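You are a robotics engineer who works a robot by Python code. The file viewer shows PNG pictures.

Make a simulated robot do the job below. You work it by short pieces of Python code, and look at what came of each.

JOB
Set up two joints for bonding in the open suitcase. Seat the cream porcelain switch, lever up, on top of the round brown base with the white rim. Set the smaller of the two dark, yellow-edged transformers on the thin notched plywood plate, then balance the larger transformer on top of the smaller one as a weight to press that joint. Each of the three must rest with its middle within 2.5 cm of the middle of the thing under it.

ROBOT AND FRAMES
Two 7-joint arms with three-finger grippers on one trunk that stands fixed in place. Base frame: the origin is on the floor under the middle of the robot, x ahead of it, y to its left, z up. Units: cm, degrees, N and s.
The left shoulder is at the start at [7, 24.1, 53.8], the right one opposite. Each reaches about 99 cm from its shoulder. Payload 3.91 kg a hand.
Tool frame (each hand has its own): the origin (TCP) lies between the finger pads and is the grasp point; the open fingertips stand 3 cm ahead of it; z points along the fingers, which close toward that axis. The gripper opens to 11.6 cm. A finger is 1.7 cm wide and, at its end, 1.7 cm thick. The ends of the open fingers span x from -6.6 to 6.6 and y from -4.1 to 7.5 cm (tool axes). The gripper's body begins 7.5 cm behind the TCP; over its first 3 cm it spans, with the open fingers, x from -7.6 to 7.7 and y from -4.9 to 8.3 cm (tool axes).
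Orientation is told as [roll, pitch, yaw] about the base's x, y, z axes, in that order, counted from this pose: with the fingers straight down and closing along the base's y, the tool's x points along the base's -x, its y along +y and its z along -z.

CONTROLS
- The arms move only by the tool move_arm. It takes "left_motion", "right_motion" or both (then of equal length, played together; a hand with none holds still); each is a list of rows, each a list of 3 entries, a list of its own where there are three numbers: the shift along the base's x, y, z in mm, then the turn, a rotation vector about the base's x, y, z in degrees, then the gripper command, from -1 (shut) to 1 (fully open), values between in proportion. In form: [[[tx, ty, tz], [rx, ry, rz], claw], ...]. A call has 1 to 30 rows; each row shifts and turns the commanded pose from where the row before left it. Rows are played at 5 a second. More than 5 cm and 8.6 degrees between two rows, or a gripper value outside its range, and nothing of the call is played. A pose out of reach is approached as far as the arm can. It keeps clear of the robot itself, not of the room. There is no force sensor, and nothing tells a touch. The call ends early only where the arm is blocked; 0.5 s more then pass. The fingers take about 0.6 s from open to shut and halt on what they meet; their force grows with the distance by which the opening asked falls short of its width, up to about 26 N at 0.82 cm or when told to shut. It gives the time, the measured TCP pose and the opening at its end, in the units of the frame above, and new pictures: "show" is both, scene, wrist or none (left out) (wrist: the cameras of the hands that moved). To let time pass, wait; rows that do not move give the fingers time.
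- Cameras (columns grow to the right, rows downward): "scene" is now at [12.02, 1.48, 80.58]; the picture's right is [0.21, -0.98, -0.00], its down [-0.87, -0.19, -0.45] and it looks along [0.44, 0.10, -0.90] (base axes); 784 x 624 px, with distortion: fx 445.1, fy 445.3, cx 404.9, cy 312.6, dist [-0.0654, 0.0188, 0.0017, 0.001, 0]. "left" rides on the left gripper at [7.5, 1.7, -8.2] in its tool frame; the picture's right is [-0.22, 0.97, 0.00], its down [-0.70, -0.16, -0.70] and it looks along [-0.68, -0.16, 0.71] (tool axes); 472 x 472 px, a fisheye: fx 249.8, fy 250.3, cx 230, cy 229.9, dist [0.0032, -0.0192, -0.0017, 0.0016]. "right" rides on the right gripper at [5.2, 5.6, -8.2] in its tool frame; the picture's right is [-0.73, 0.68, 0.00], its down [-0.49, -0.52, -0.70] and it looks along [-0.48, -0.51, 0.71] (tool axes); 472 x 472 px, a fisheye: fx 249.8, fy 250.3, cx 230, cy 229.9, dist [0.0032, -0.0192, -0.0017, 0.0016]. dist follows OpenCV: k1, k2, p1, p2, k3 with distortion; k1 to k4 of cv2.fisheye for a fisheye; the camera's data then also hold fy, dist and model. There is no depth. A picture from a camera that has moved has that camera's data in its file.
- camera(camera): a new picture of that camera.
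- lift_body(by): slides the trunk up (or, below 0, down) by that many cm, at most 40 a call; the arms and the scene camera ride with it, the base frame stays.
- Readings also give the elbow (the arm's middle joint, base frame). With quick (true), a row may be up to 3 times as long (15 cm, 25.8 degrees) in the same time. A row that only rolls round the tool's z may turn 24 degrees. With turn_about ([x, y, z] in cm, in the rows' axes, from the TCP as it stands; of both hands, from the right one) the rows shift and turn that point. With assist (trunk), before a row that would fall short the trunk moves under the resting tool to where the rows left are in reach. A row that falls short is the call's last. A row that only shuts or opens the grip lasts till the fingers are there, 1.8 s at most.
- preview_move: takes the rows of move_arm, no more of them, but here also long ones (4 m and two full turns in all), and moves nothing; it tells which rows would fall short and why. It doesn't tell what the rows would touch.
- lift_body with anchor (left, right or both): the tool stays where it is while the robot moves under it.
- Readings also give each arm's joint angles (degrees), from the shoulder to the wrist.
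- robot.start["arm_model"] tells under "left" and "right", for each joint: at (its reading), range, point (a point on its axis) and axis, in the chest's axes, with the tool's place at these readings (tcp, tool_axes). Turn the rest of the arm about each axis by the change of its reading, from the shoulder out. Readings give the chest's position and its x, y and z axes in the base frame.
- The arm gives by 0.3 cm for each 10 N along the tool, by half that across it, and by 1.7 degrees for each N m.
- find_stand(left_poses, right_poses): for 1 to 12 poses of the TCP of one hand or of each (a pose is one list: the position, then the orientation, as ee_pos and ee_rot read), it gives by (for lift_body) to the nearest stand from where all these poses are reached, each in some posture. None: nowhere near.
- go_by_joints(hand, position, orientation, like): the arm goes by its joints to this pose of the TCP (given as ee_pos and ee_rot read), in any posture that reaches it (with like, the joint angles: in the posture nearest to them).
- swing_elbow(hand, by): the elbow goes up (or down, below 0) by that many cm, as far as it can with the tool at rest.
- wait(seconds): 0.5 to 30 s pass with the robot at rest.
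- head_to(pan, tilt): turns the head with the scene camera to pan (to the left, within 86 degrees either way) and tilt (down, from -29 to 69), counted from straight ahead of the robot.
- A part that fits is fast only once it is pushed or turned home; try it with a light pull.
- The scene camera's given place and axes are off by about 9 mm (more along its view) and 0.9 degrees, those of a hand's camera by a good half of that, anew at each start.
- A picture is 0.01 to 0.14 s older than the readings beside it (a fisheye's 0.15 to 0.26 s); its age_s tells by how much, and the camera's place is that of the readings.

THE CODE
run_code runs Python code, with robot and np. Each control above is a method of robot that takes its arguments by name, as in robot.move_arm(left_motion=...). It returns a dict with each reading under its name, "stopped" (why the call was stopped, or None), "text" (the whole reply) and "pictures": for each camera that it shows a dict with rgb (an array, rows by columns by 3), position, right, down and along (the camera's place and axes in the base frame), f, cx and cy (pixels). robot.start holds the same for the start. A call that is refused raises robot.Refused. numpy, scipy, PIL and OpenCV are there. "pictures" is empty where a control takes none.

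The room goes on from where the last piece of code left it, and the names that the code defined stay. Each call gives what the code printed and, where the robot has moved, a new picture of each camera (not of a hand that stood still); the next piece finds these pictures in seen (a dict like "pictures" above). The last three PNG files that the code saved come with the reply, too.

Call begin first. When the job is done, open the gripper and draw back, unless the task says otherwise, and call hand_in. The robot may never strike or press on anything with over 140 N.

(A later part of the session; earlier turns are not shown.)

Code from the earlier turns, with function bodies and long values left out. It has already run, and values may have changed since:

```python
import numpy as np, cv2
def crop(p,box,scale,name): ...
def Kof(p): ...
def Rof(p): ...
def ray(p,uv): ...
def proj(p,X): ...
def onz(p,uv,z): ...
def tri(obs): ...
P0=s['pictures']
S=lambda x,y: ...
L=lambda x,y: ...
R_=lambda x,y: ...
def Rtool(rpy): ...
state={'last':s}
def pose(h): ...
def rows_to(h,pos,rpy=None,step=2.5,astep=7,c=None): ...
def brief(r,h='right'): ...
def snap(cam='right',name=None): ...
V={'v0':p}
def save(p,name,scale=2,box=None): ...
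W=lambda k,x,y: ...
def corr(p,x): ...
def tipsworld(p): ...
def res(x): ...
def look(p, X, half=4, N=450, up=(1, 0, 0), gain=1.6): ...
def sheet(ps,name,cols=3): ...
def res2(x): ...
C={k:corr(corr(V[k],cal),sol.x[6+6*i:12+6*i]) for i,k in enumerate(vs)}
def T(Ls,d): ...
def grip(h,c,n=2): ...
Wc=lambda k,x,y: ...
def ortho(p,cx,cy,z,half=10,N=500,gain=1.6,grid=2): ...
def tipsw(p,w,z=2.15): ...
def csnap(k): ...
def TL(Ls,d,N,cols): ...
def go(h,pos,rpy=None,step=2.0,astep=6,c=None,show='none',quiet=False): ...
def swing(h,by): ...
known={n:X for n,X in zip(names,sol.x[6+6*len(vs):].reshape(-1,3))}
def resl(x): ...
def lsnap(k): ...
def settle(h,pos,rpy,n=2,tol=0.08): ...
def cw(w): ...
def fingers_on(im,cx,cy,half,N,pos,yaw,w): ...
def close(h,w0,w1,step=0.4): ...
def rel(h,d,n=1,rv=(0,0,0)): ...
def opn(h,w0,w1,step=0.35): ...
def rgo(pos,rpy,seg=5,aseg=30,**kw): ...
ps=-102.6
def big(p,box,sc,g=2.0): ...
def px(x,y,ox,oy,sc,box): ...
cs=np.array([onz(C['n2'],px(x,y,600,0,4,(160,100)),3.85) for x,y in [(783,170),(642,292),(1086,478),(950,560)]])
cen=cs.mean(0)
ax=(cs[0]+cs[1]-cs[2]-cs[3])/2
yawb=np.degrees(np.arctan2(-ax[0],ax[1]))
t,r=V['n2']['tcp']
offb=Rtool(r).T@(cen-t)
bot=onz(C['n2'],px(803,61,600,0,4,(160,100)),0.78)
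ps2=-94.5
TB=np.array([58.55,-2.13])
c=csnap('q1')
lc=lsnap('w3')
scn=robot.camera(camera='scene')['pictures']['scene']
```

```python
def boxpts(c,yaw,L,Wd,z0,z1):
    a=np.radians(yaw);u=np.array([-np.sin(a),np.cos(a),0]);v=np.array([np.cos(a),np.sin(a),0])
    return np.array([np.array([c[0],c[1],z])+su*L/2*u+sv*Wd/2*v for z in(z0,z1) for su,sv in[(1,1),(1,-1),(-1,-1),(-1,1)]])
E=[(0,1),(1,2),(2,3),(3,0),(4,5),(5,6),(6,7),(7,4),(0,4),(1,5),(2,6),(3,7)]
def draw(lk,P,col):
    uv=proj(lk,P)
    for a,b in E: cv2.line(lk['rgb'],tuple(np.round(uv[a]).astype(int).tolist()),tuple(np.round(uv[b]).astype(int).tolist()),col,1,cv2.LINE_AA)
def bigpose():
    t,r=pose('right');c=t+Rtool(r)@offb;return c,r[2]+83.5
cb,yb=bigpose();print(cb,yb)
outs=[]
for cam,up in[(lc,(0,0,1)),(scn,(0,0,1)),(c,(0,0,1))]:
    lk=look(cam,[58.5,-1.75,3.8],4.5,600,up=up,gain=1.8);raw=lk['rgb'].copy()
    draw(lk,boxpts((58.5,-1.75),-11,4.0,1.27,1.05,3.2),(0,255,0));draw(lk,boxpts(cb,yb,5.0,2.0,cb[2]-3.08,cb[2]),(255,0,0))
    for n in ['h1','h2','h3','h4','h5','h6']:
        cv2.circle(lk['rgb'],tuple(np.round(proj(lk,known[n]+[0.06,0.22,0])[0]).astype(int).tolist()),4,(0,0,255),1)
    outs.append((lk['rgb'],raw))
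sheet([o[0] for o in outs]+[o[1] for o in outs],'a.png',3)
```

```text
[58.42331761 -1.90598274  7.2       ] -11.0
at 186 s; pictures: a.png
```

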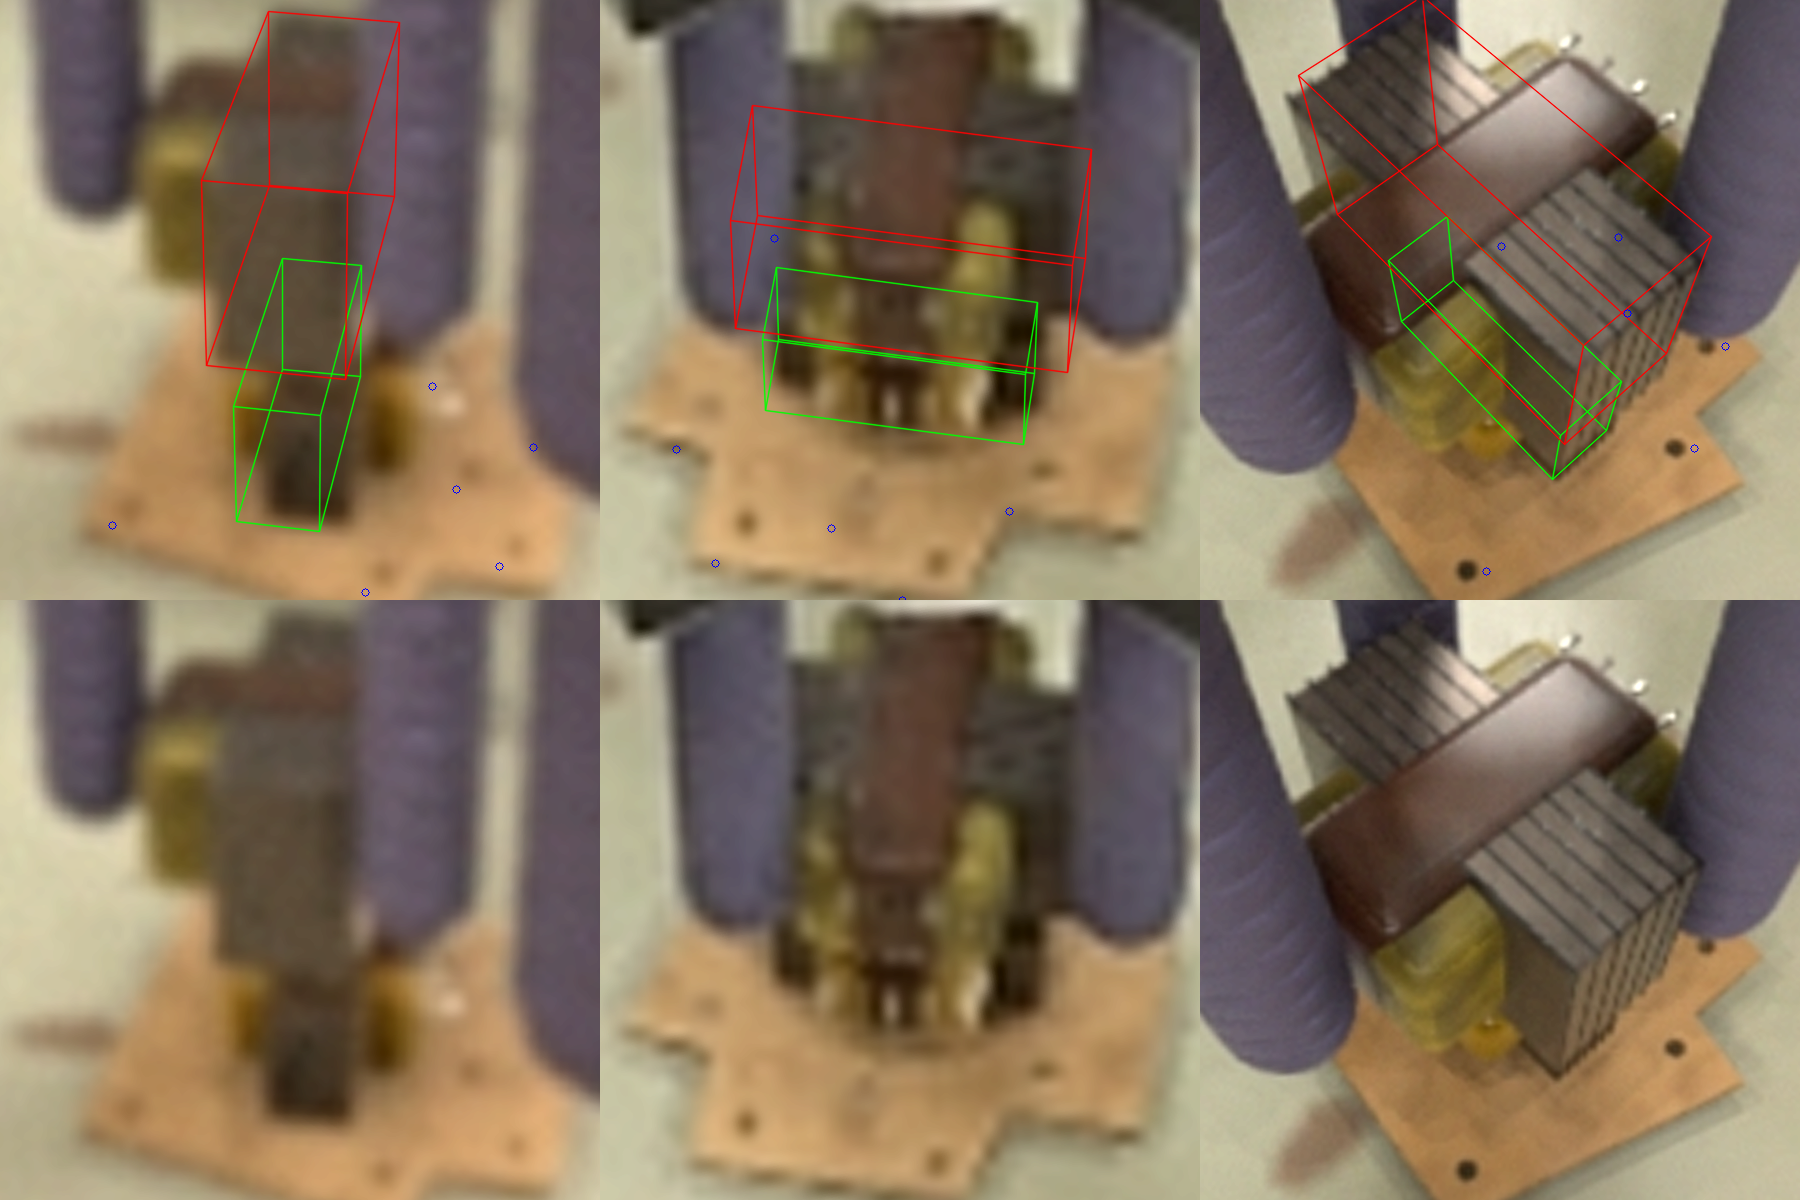

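```python
from scipy import ndimage as ndi
def findhole(p,X,rad=0.55):
    N=120;half=1.2
    im=ortho(p,X[0],X[1],X[2],half,N,1.0,0).astype(float)[...,0]
    g=ndi.gaussian_filter(im,5)-ndi.gaussian_filter(im,16)
    yy,xx=np.mgrid[:N,:N];g[np.hypot(xx-N/2,yy-N/2)>rad/half*N/2]=0
    v,u=np.unravel_index(np.argmin(g),g.shape);k=2*half/N
    return np.array([X[0]-(v-N/2)*k,X[1]-(u-N/2)*k,X[2]]),g.min()
for k,hs in {'k6':['h1','h2','h3','h4','h5'],'m1':['h2','h3','h5','h6'],'m2':['h2','h3','h5','h4'],'m4':['h2','h3','h4','h5','h6'],'q1':['h2','h5','h6']}.items():
    d=[findhole(C[k],known[n]) for n in hs]
    D=np.array([a[0]-known[n] for a,n in zip(d,hs)])[:,:2]
    print(k,D.round(2).tolist(),[round(a[1],1) for a in d],'mean',np.median(D,0).round(2))
# large transformer in the q1 picture, top at the height the hand carries it
for zt in (7.1,7.2,7.3):
    cs=np.array([onz(C['q1'],proj(C['q1'],(lambda o,d:o+d*8)(*ray(lk,(x-1200,y-600))))[0],zt) for x,y in [(1577,972),(1700,862),(1288,695),(1412,618)]])
    print(zt,cs.mean(0).round(2),np.linalg.norm(cs[0]+cs[1]-cs[2]-cs[3]).round(2)/2)
print(C['q1']['position'],C['n2']['position'])
```

```text
k6 [[0.08, 0.26], [0.08, 0.24], [0.1, 0.26], [0.08, 0.28], [0.06, 0.24]] [np.float64(-30.3), np.float64(-28.4), np.float64(-27.5), np.float64(-27.6), np.float64(-26.0)] mean [0.08 0.26]
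m1 [[0.22, -0.12], [0.22, -0.1], [0.22, -0.1], [0.2, -0.1]] [np.float64(-30.0), np.float64(-29.6), np.float64(-30.9), np.float64(-28.8)] mean [ 0.22 -0.1 ]
m2 [[0.16, -0.14], [0.18, -0.12], [0.16, -0.12], [0.14, -0.12]] [np.float64(-35.1), np.float64(-28.2), np.float64(-25.8), np.float64(-17.5)] mean [ 0.16 -0.12]
m4 [[0.32, -0.16], [0.34, -0.14], [0.28, -0.12], [0.3, -0.16], [0.26, -0.14]] [np.float64(-31.6), np.float64(-31.0), np.float64(-22.0), np.float64(-27.5), np.float64(-28.0)] mean [ 0.3  -0.14]
q1 [[0.24, -0.06], [0.26, -0.06], [0.24, -0.04]] [np.float64(-15.6), np.float64(-34.1), np.float64(-32.3)] mean [ 0.24 -0.06]
7.1 [58.7  -1.83  7.1 ] 5.02
7.2 [58.76 -1.79  7.2 ] 4.96
7.3 [58.82 -1.74  7.3 ] 4.905
[63.60869015  2.05968525 15.61756547] [68.10284664 -7.16499078 12.35018359]
at 186 s; pictures: none, as the robot has not moved
```

```python
rel('right',[-0.24,0.15,-0.5],4)
def check(k):
    c=csnap(k)
    D=np.array([findhole(c,known[n]+[0.2,-0.1,0])[0]-known[n] for n in ['h5','h6']]).mean(0)
    # the large one is fixed in the camera frame
    q=C['q1'];bc=Rof(q).T@(np.array([58.7,-1.83,7.1])-q['position'])
    B=c['position']+Rof(c)@bc
    print('plate shift',D.round(2),'large - small',(B-D-np.array([58.26,-1.62,3.2+3.08])).round(2))
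    lc=lsnap('w'+k);scn=robot.camera(camera='scene')['pictures']['scene']
    sheet([look(lc,[58.5,-1.75,3.5],5,500,up=(0,0,1),gain=1.8),look(scn,[58.5,-1.75,3.5],5,500,up=(0,0,1),gain=1.8),big(c,(160,90,285,215),4)],'b.png',3)
check('q2')
```

```text
t 189.9 right [58.27, -2.14, 7.08] [0.1, 0.0, -94.5] w 4.78 q [111.1, -17.6, 12.6, 84.6, -5.6, -29.8, 134.8] elb [40.84, -12.29, 63.43] chest [0.34, 0.01, 53.69] stopped None
plate shift [ 0.18 -0.22  0.  ] large - small [-0.01 -0.02  0.27]
at 191 s; pictures: scene, right, b.png
```

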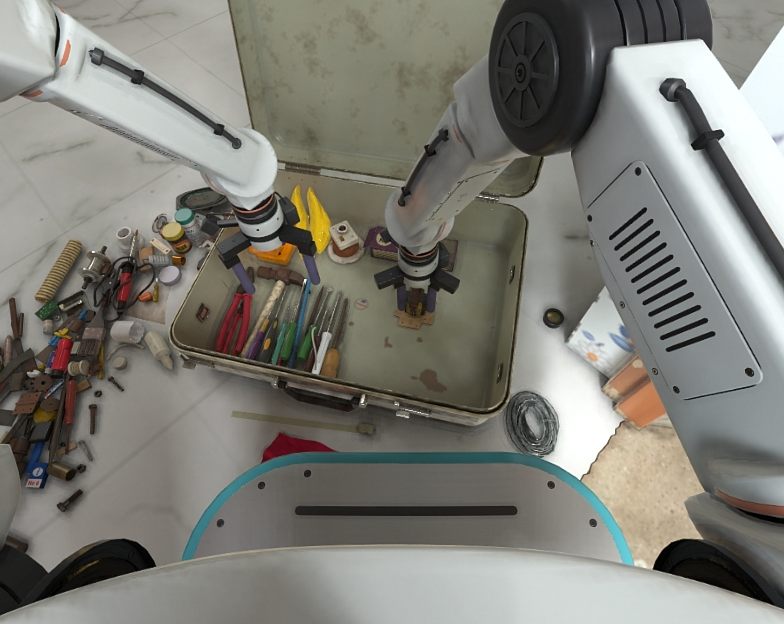

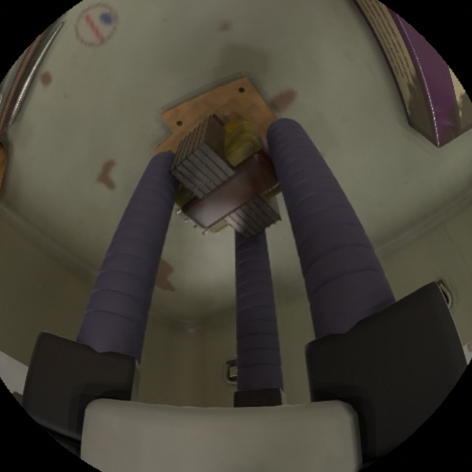

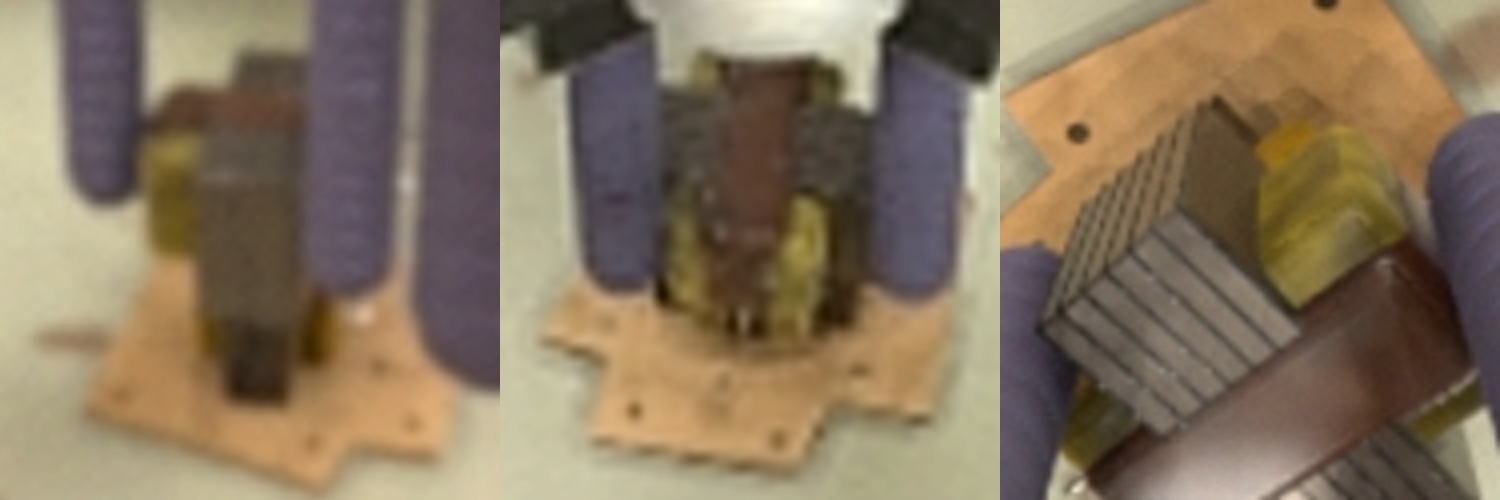

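```python
rel('right',[0,0,-0.32],4)
check('q3')
```

```text
t 194.6 right [58.31, -1.99, 6.87] [0.2, -0.1, -94.5] w 4.78 q [110.8, -17.8, 12.5, 84.4, -5.5, -29.7, 134.8] elb [40.98, -12.13, 63.11] chest [0.33, 0.01, 53.69] stopped None
plate shift [ 0.15 -0.04  0.  ] large - small [-0.05  0.05  0.02]
at 196 s; pictures: scene, b.png
```

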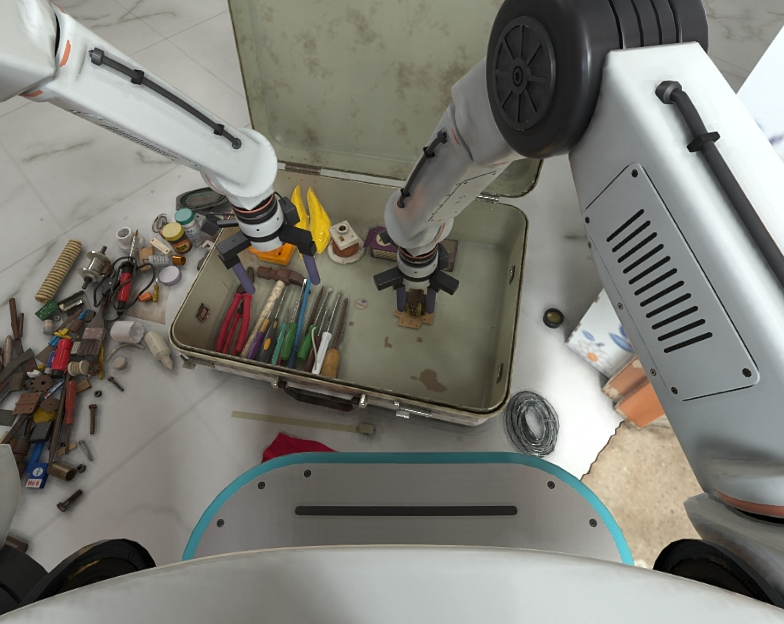

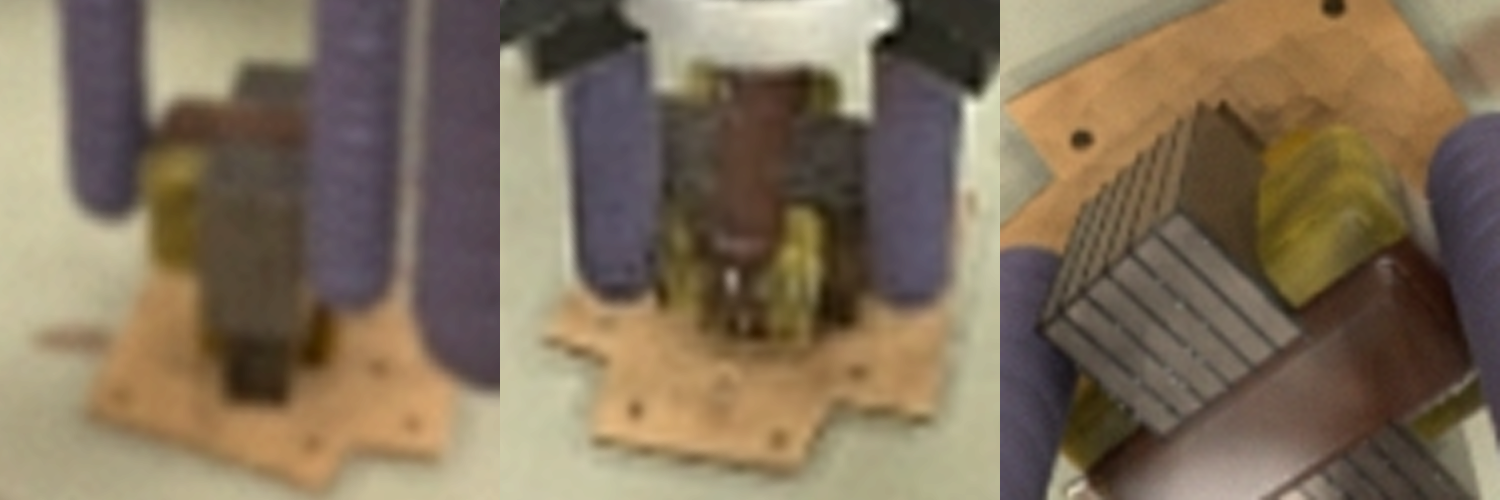

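```python
rel('right',[0,0,-0.12],2)
check('q4')
opn('right',3.8,5.6,0.35)
c=csnap('q5');lc=lsnap('wq5')
sheet([look(C[k],[58.5,-1.75,3.5],5,500,up=(0,0,1),gain=1.8) for k in['wq3','wq4','wq5']]+[big(C[k],(160,90,285,215),4) for k in ['q3','q4','q5']],'a.png',3)
```

```text
t 198.9 right [58.32, -1.99, 6.86] [0.1, -0.1, -94.5] w 4.78 q [110.7, -17.8, 12.5, 84.3, -5.4, -29.8, 134.8] elb [40.94, -12.15, 63.1] chest [0.32, 0.01, 53.7] stopped None
plate shift [ 0.17 -0.04  0.  ] large - small [-0.05  0.05  0.01]
t 207.7 right [58.17, -1.92, 6.81] [-0.2, 0.0, -94.5] w 5.53 q [110.5, -17.7, 12.6, 84.0, -5.3, -30.3, 134.7] elb [40.73, -12.32, 63.12] chest [0.33, 0.01, 53.69] stopped None
at 209 s; pictures: scene, right, b.png, a.png
```

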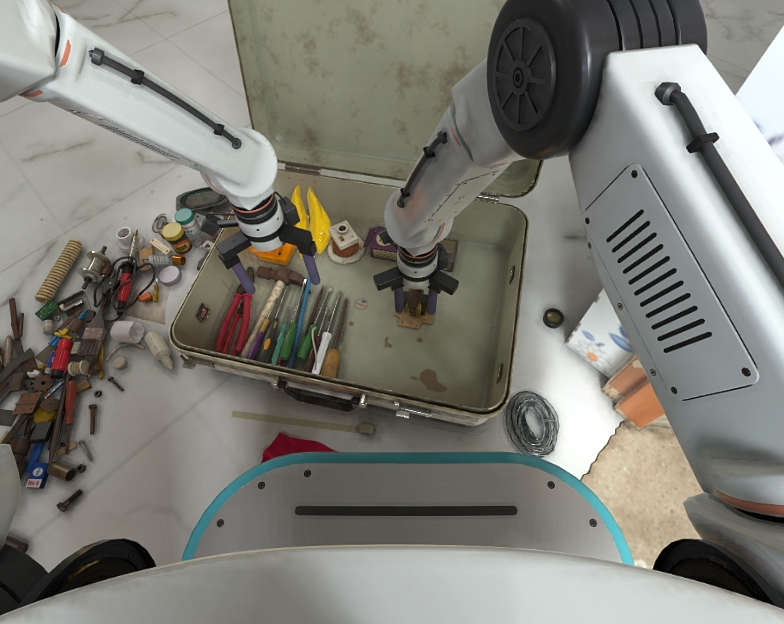

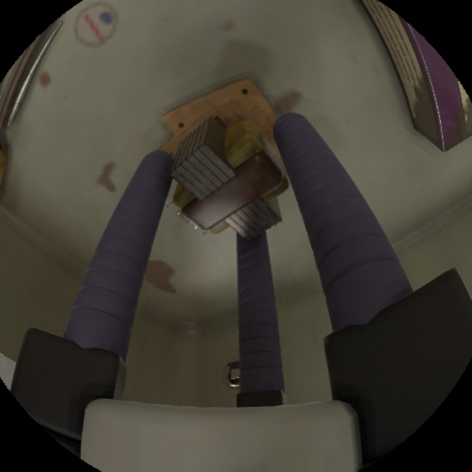

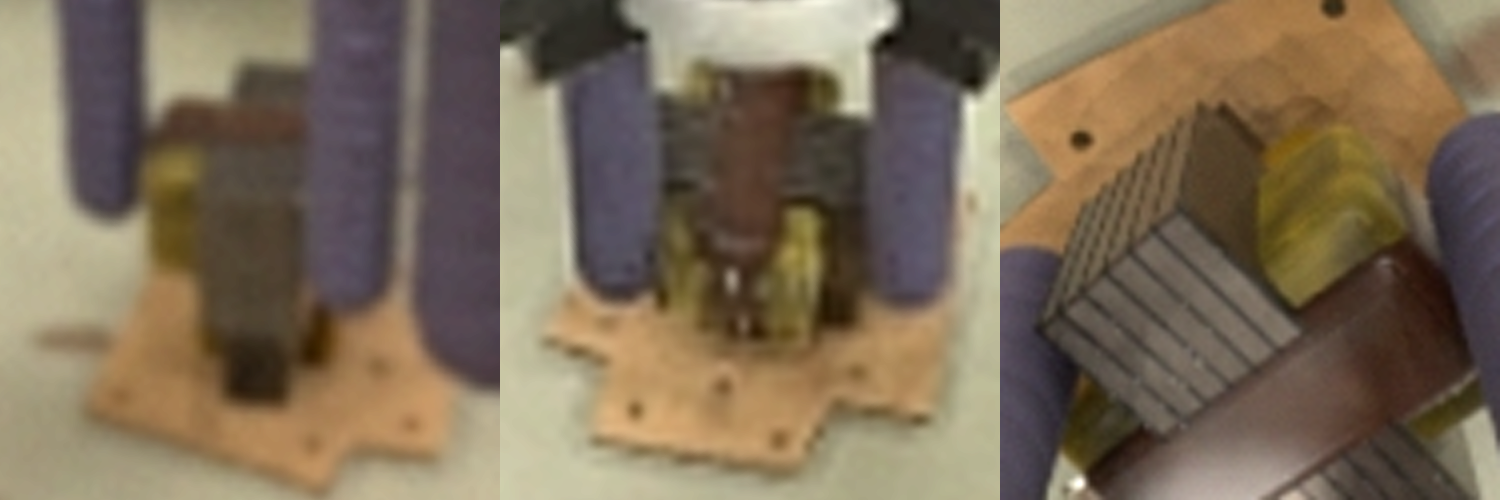

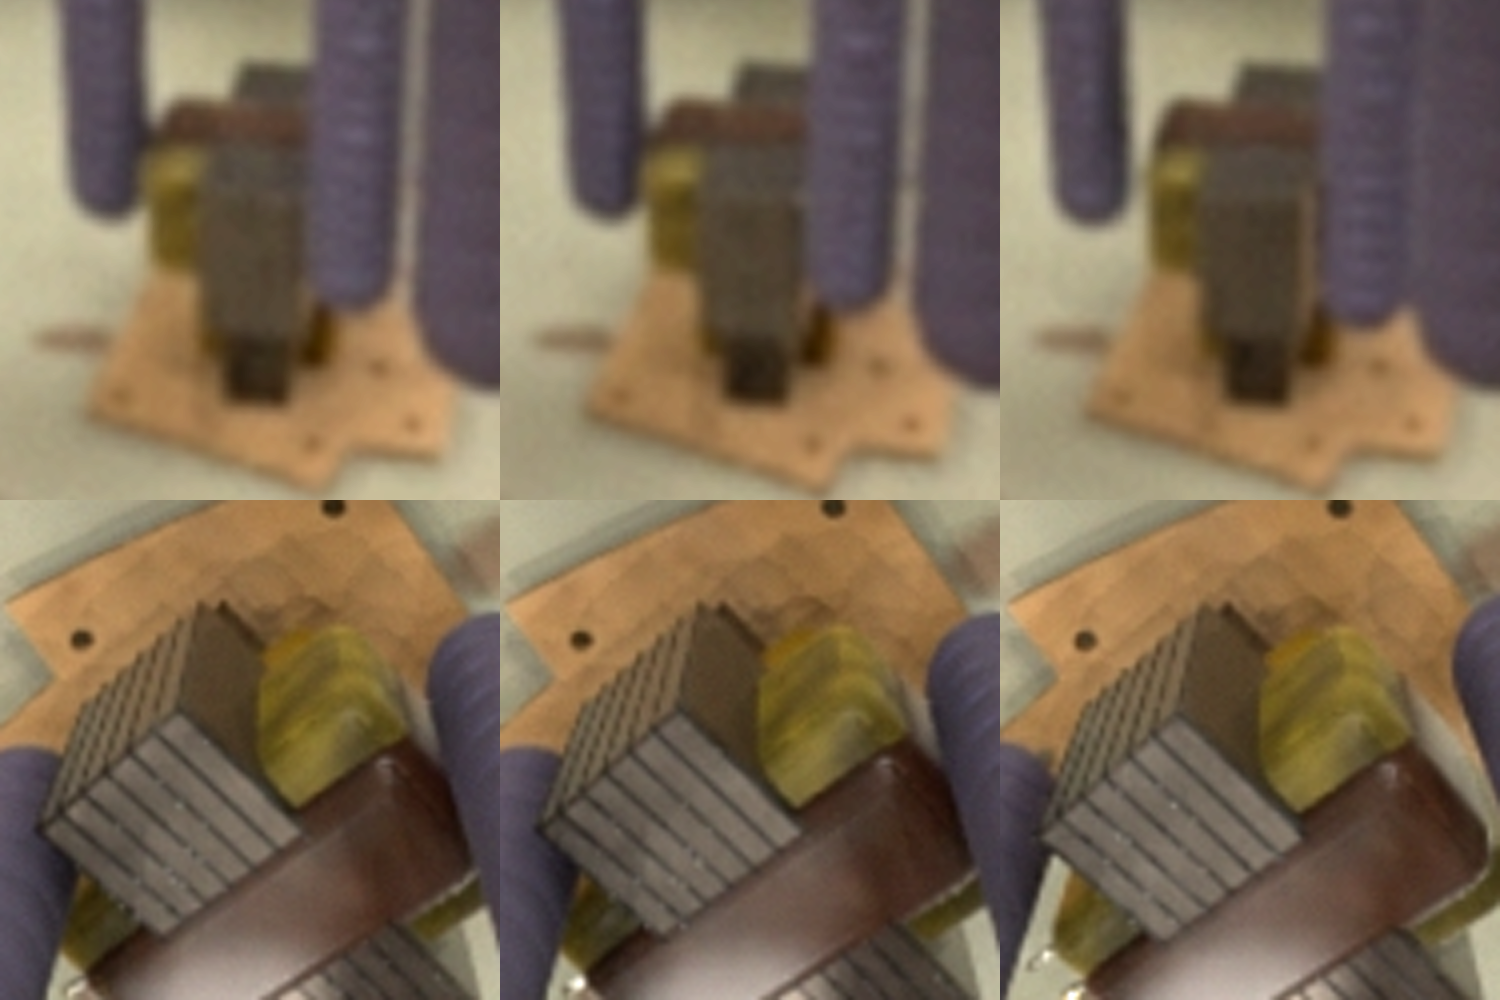

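```python
opn('right',5.55,9.6,0.8)
go('right',[58.2,-2,14.5],[0,0,ps2],step=1.0)
c1=csnap('f1')
rgo([54,-6,15],[0,0,ps2],c=1.0);c2=csnap('f2')
state['last']=robot.wait(seconds=10)
c3=csnap('f3');lc=lsnap('wf');scn=robot.camera(camera='scene')['pictures']['scene']
sheet([ortho(c1,58.5,-1.7,6.3,5,500,1.7,1),ortho(c2,58.5,-1.7,6.3,5,500,1.7,1),ortho(c3,58.5,-1.7,6.3,5,500,1.7,1),look(lc,[58.5,-1.75,3.5],5,500,up=(0,0,1),gain=1.8),look(scn,[58.5,-1.75,3.5],5,500,up=(0,0,1),gain=1.6),look(scn,[74.5,13.4,4.5],6,500,up=(0,0,1),gain=1.3)],'a.png',3)
```

```text
t 210.5 right [58.35, -1.98, 6.82] [-0.2, 0.2, -94.4] w 9.55 q [110.5, -17.6, 12.5, 84.0, -5.3, -30.0, 134.5] elb [40.73, -12.32, 63.12] chest [0.33, 0.01, 53.69] stopped None
t 212.6 right [58.15, -2.14, 14.43] [-0.2, 0.2, -94.4] w 9.55 q [121.2, -15.6, 16.1, 91.0, -3.1, -34.1, 135.1] elb [39.02, -13.07, 69.58] chest [0.33, 0.01, 53.71] stopped None
t 214.7 right [53.87, -5.86, 15.01] [0.0, -0.4, -95.0] w 11.57 q [126.4, -13.5, 15.4, 102.6, -6.0, -26.8, 133.4] elb [37.78, -14.64, 72.37] chest [0.18, -0.02, 53.67] stopped None
at 226 s; pictures: scene, right, a.png
```

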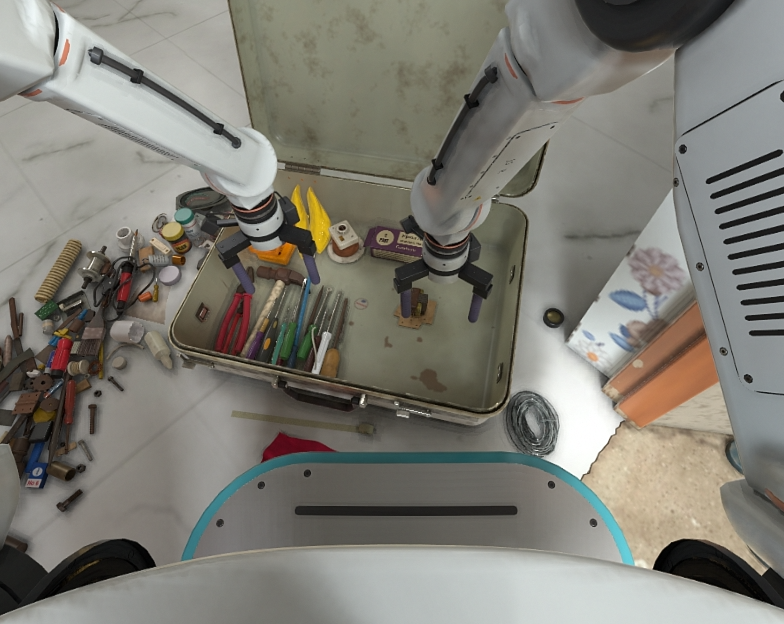

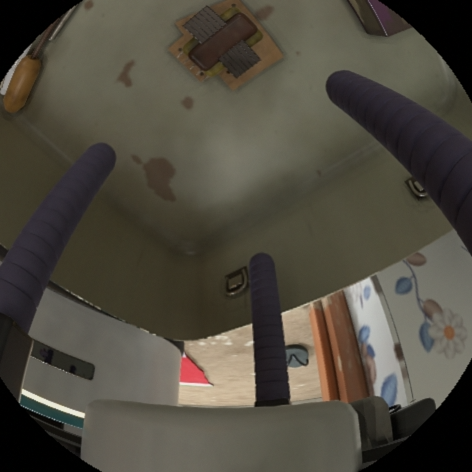

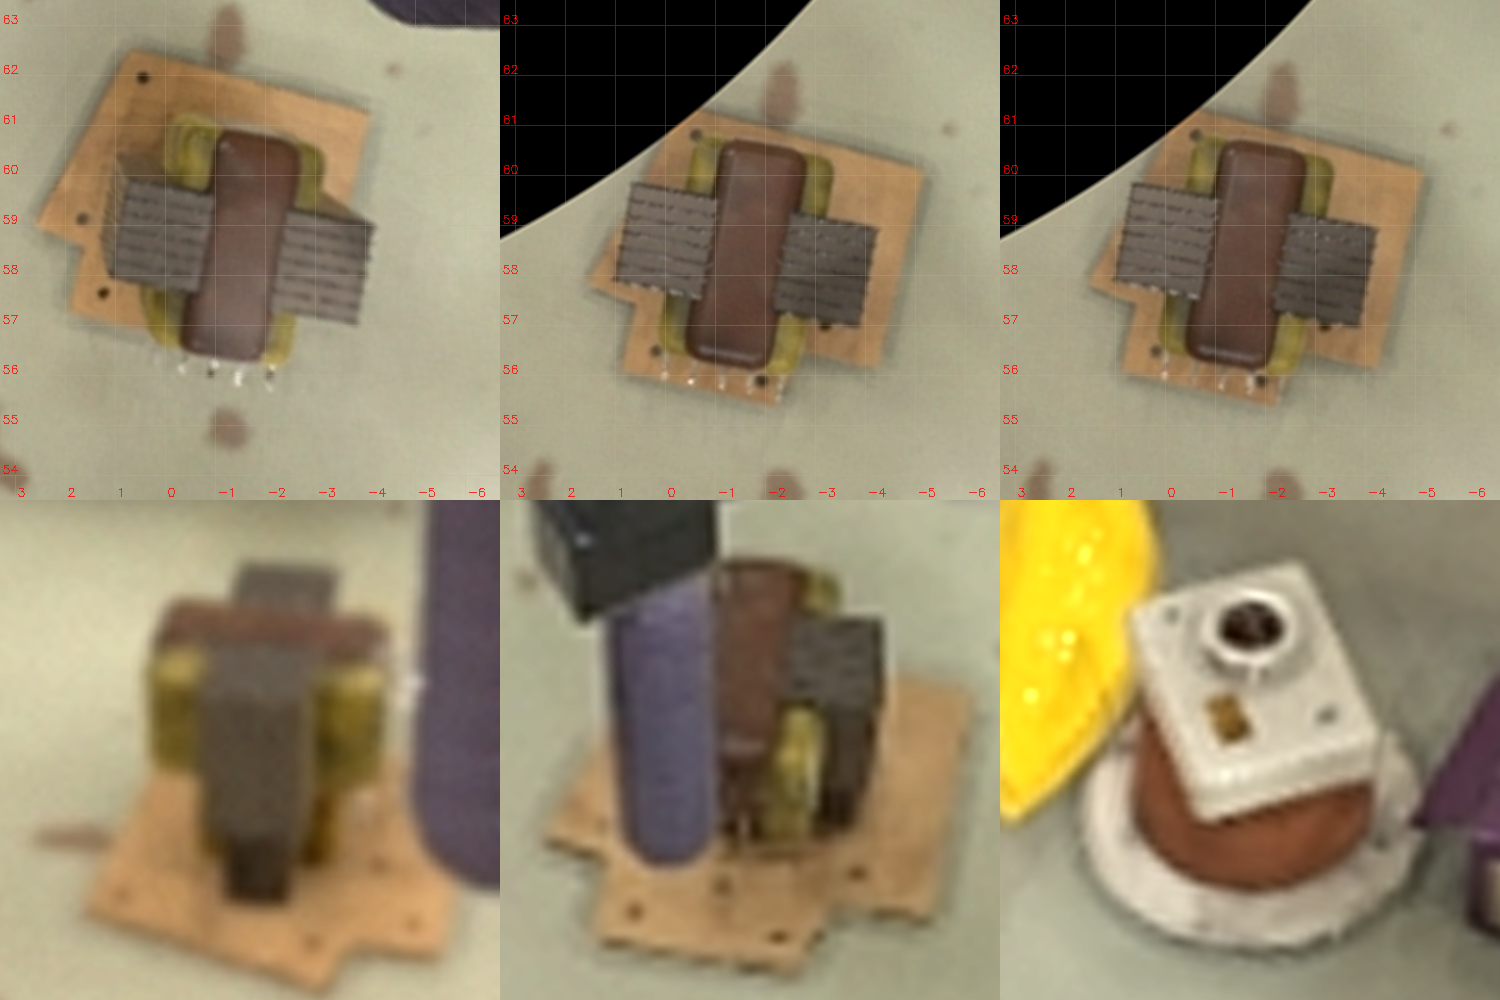

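```python
rgo([54,-8,27],[0,0,-94.5])
rgo([55,-14,29],[0,0,-60])
go('left',[57,24,31],[0,0,-60])
r=robot.head_to(pan=12.4,tilt=63.3);state['last']=robot.wait(seconds=5)
fin=robot.camera(camera='scene')['pictures']['scene']
brief(state['last'],'left');brief(state['last'],'right')
sheet([big(P0['scene'],(30,110,680,470),2,1.2),big(fin,(30,110,680,470),2,1.2)],'a.png',1)
```

```text
t 229.1 right [54.03, -7.99, 27.09] [0.1, 0.0, -94.5] w 11.57 q [141.6, -6.3, 18.6, 108.9, -2.8, -38.4, 133.4] elb [32.05, -19.08, 80.57] chest [0.28, 0.06, 53.73] stopped None
t 232.1 right [54.81, -14.05, 29.13] [-0.1, 0.1, -60.3] w 11.57 q [142.7, 4.3, 17.1, 110.4, -12.3, -42.4, 101.5] elb [31.96, -25.94, 81.46] chest [0.23, -0.08, 53.78] stopped None
t 232.1 right [54.81, -14.05, 29.13] [-0.1, 0.1, -60.3] w 11.57 q [142.7, 4.3, 17.1, 110.4, -12.3, -42.4, 101.5] elb [31.96, -25.94, 81.46] chest [0.23, -0.08, 53.78] stopped None
t 234.1 left [56.65, 23.88, 30.91] [0.0, -0.3, -59.7] w 11.56 q [144.9, 14.3, 9.9, 108.8, -14.9, -46.7, -26.2] elb [30.45, 32.73, 81.3] chest [0.22, -0.08, 53.78] stopped None
t 240.2 left [56.67, 23.85, 30.9] [-0.1, -0.3, -59.8] w 11.56 q [144.8, 14.3, 9.9, 108.7, -14.8, -46.8, -26.3] elb [30.66, 32.42, 81.49] chest [0.22, -0.08, 53.78] stopped None
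t 240.2 right [54.79, -14.03, 29.13] [-0.1, 0.1, -60.3] w 11.57 q [142.7, 4.3, 17.2, 110.4, -12.3, -42.5, 101.5] elb [31.84, -25.92, 81.12] chest [0.22, -0.08, 53.78] stopped None
at 240 s; pictures: scene, right, left, a.png
```

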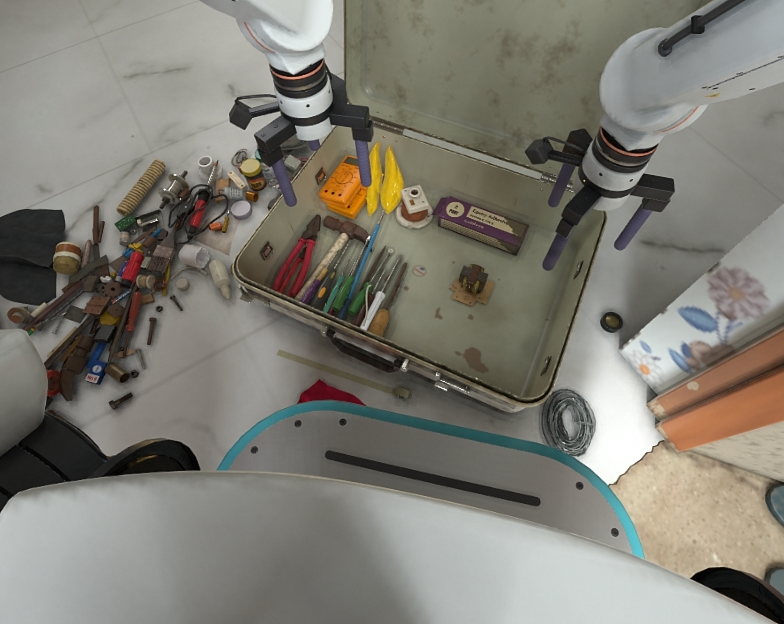

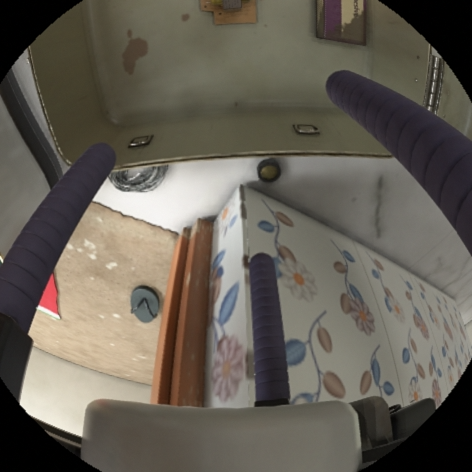

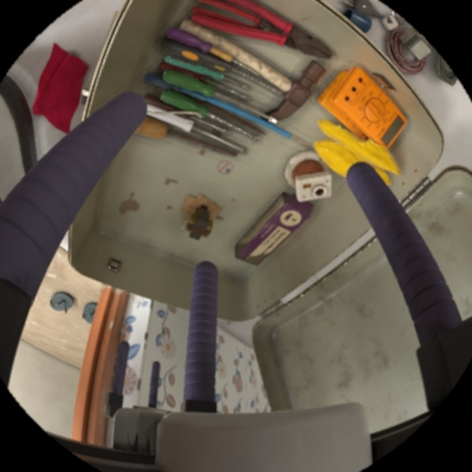

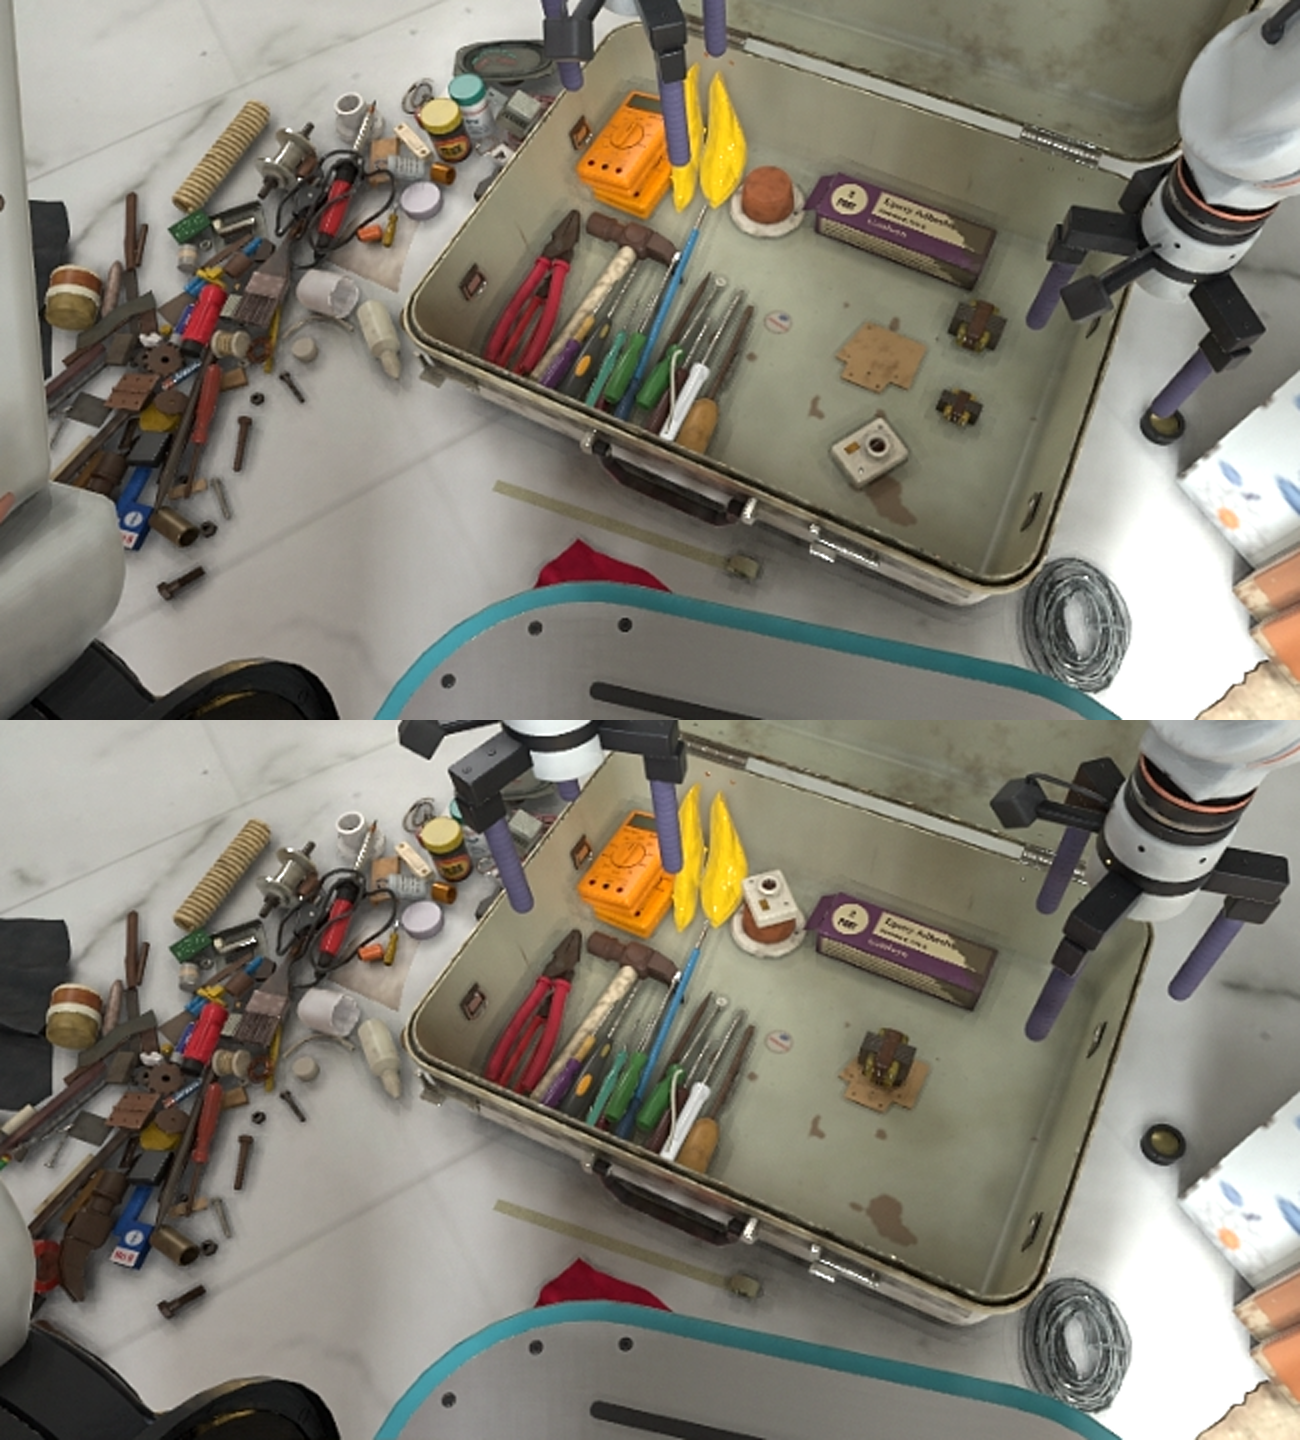

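Request:
hand_in()

```text
Handed in.
```

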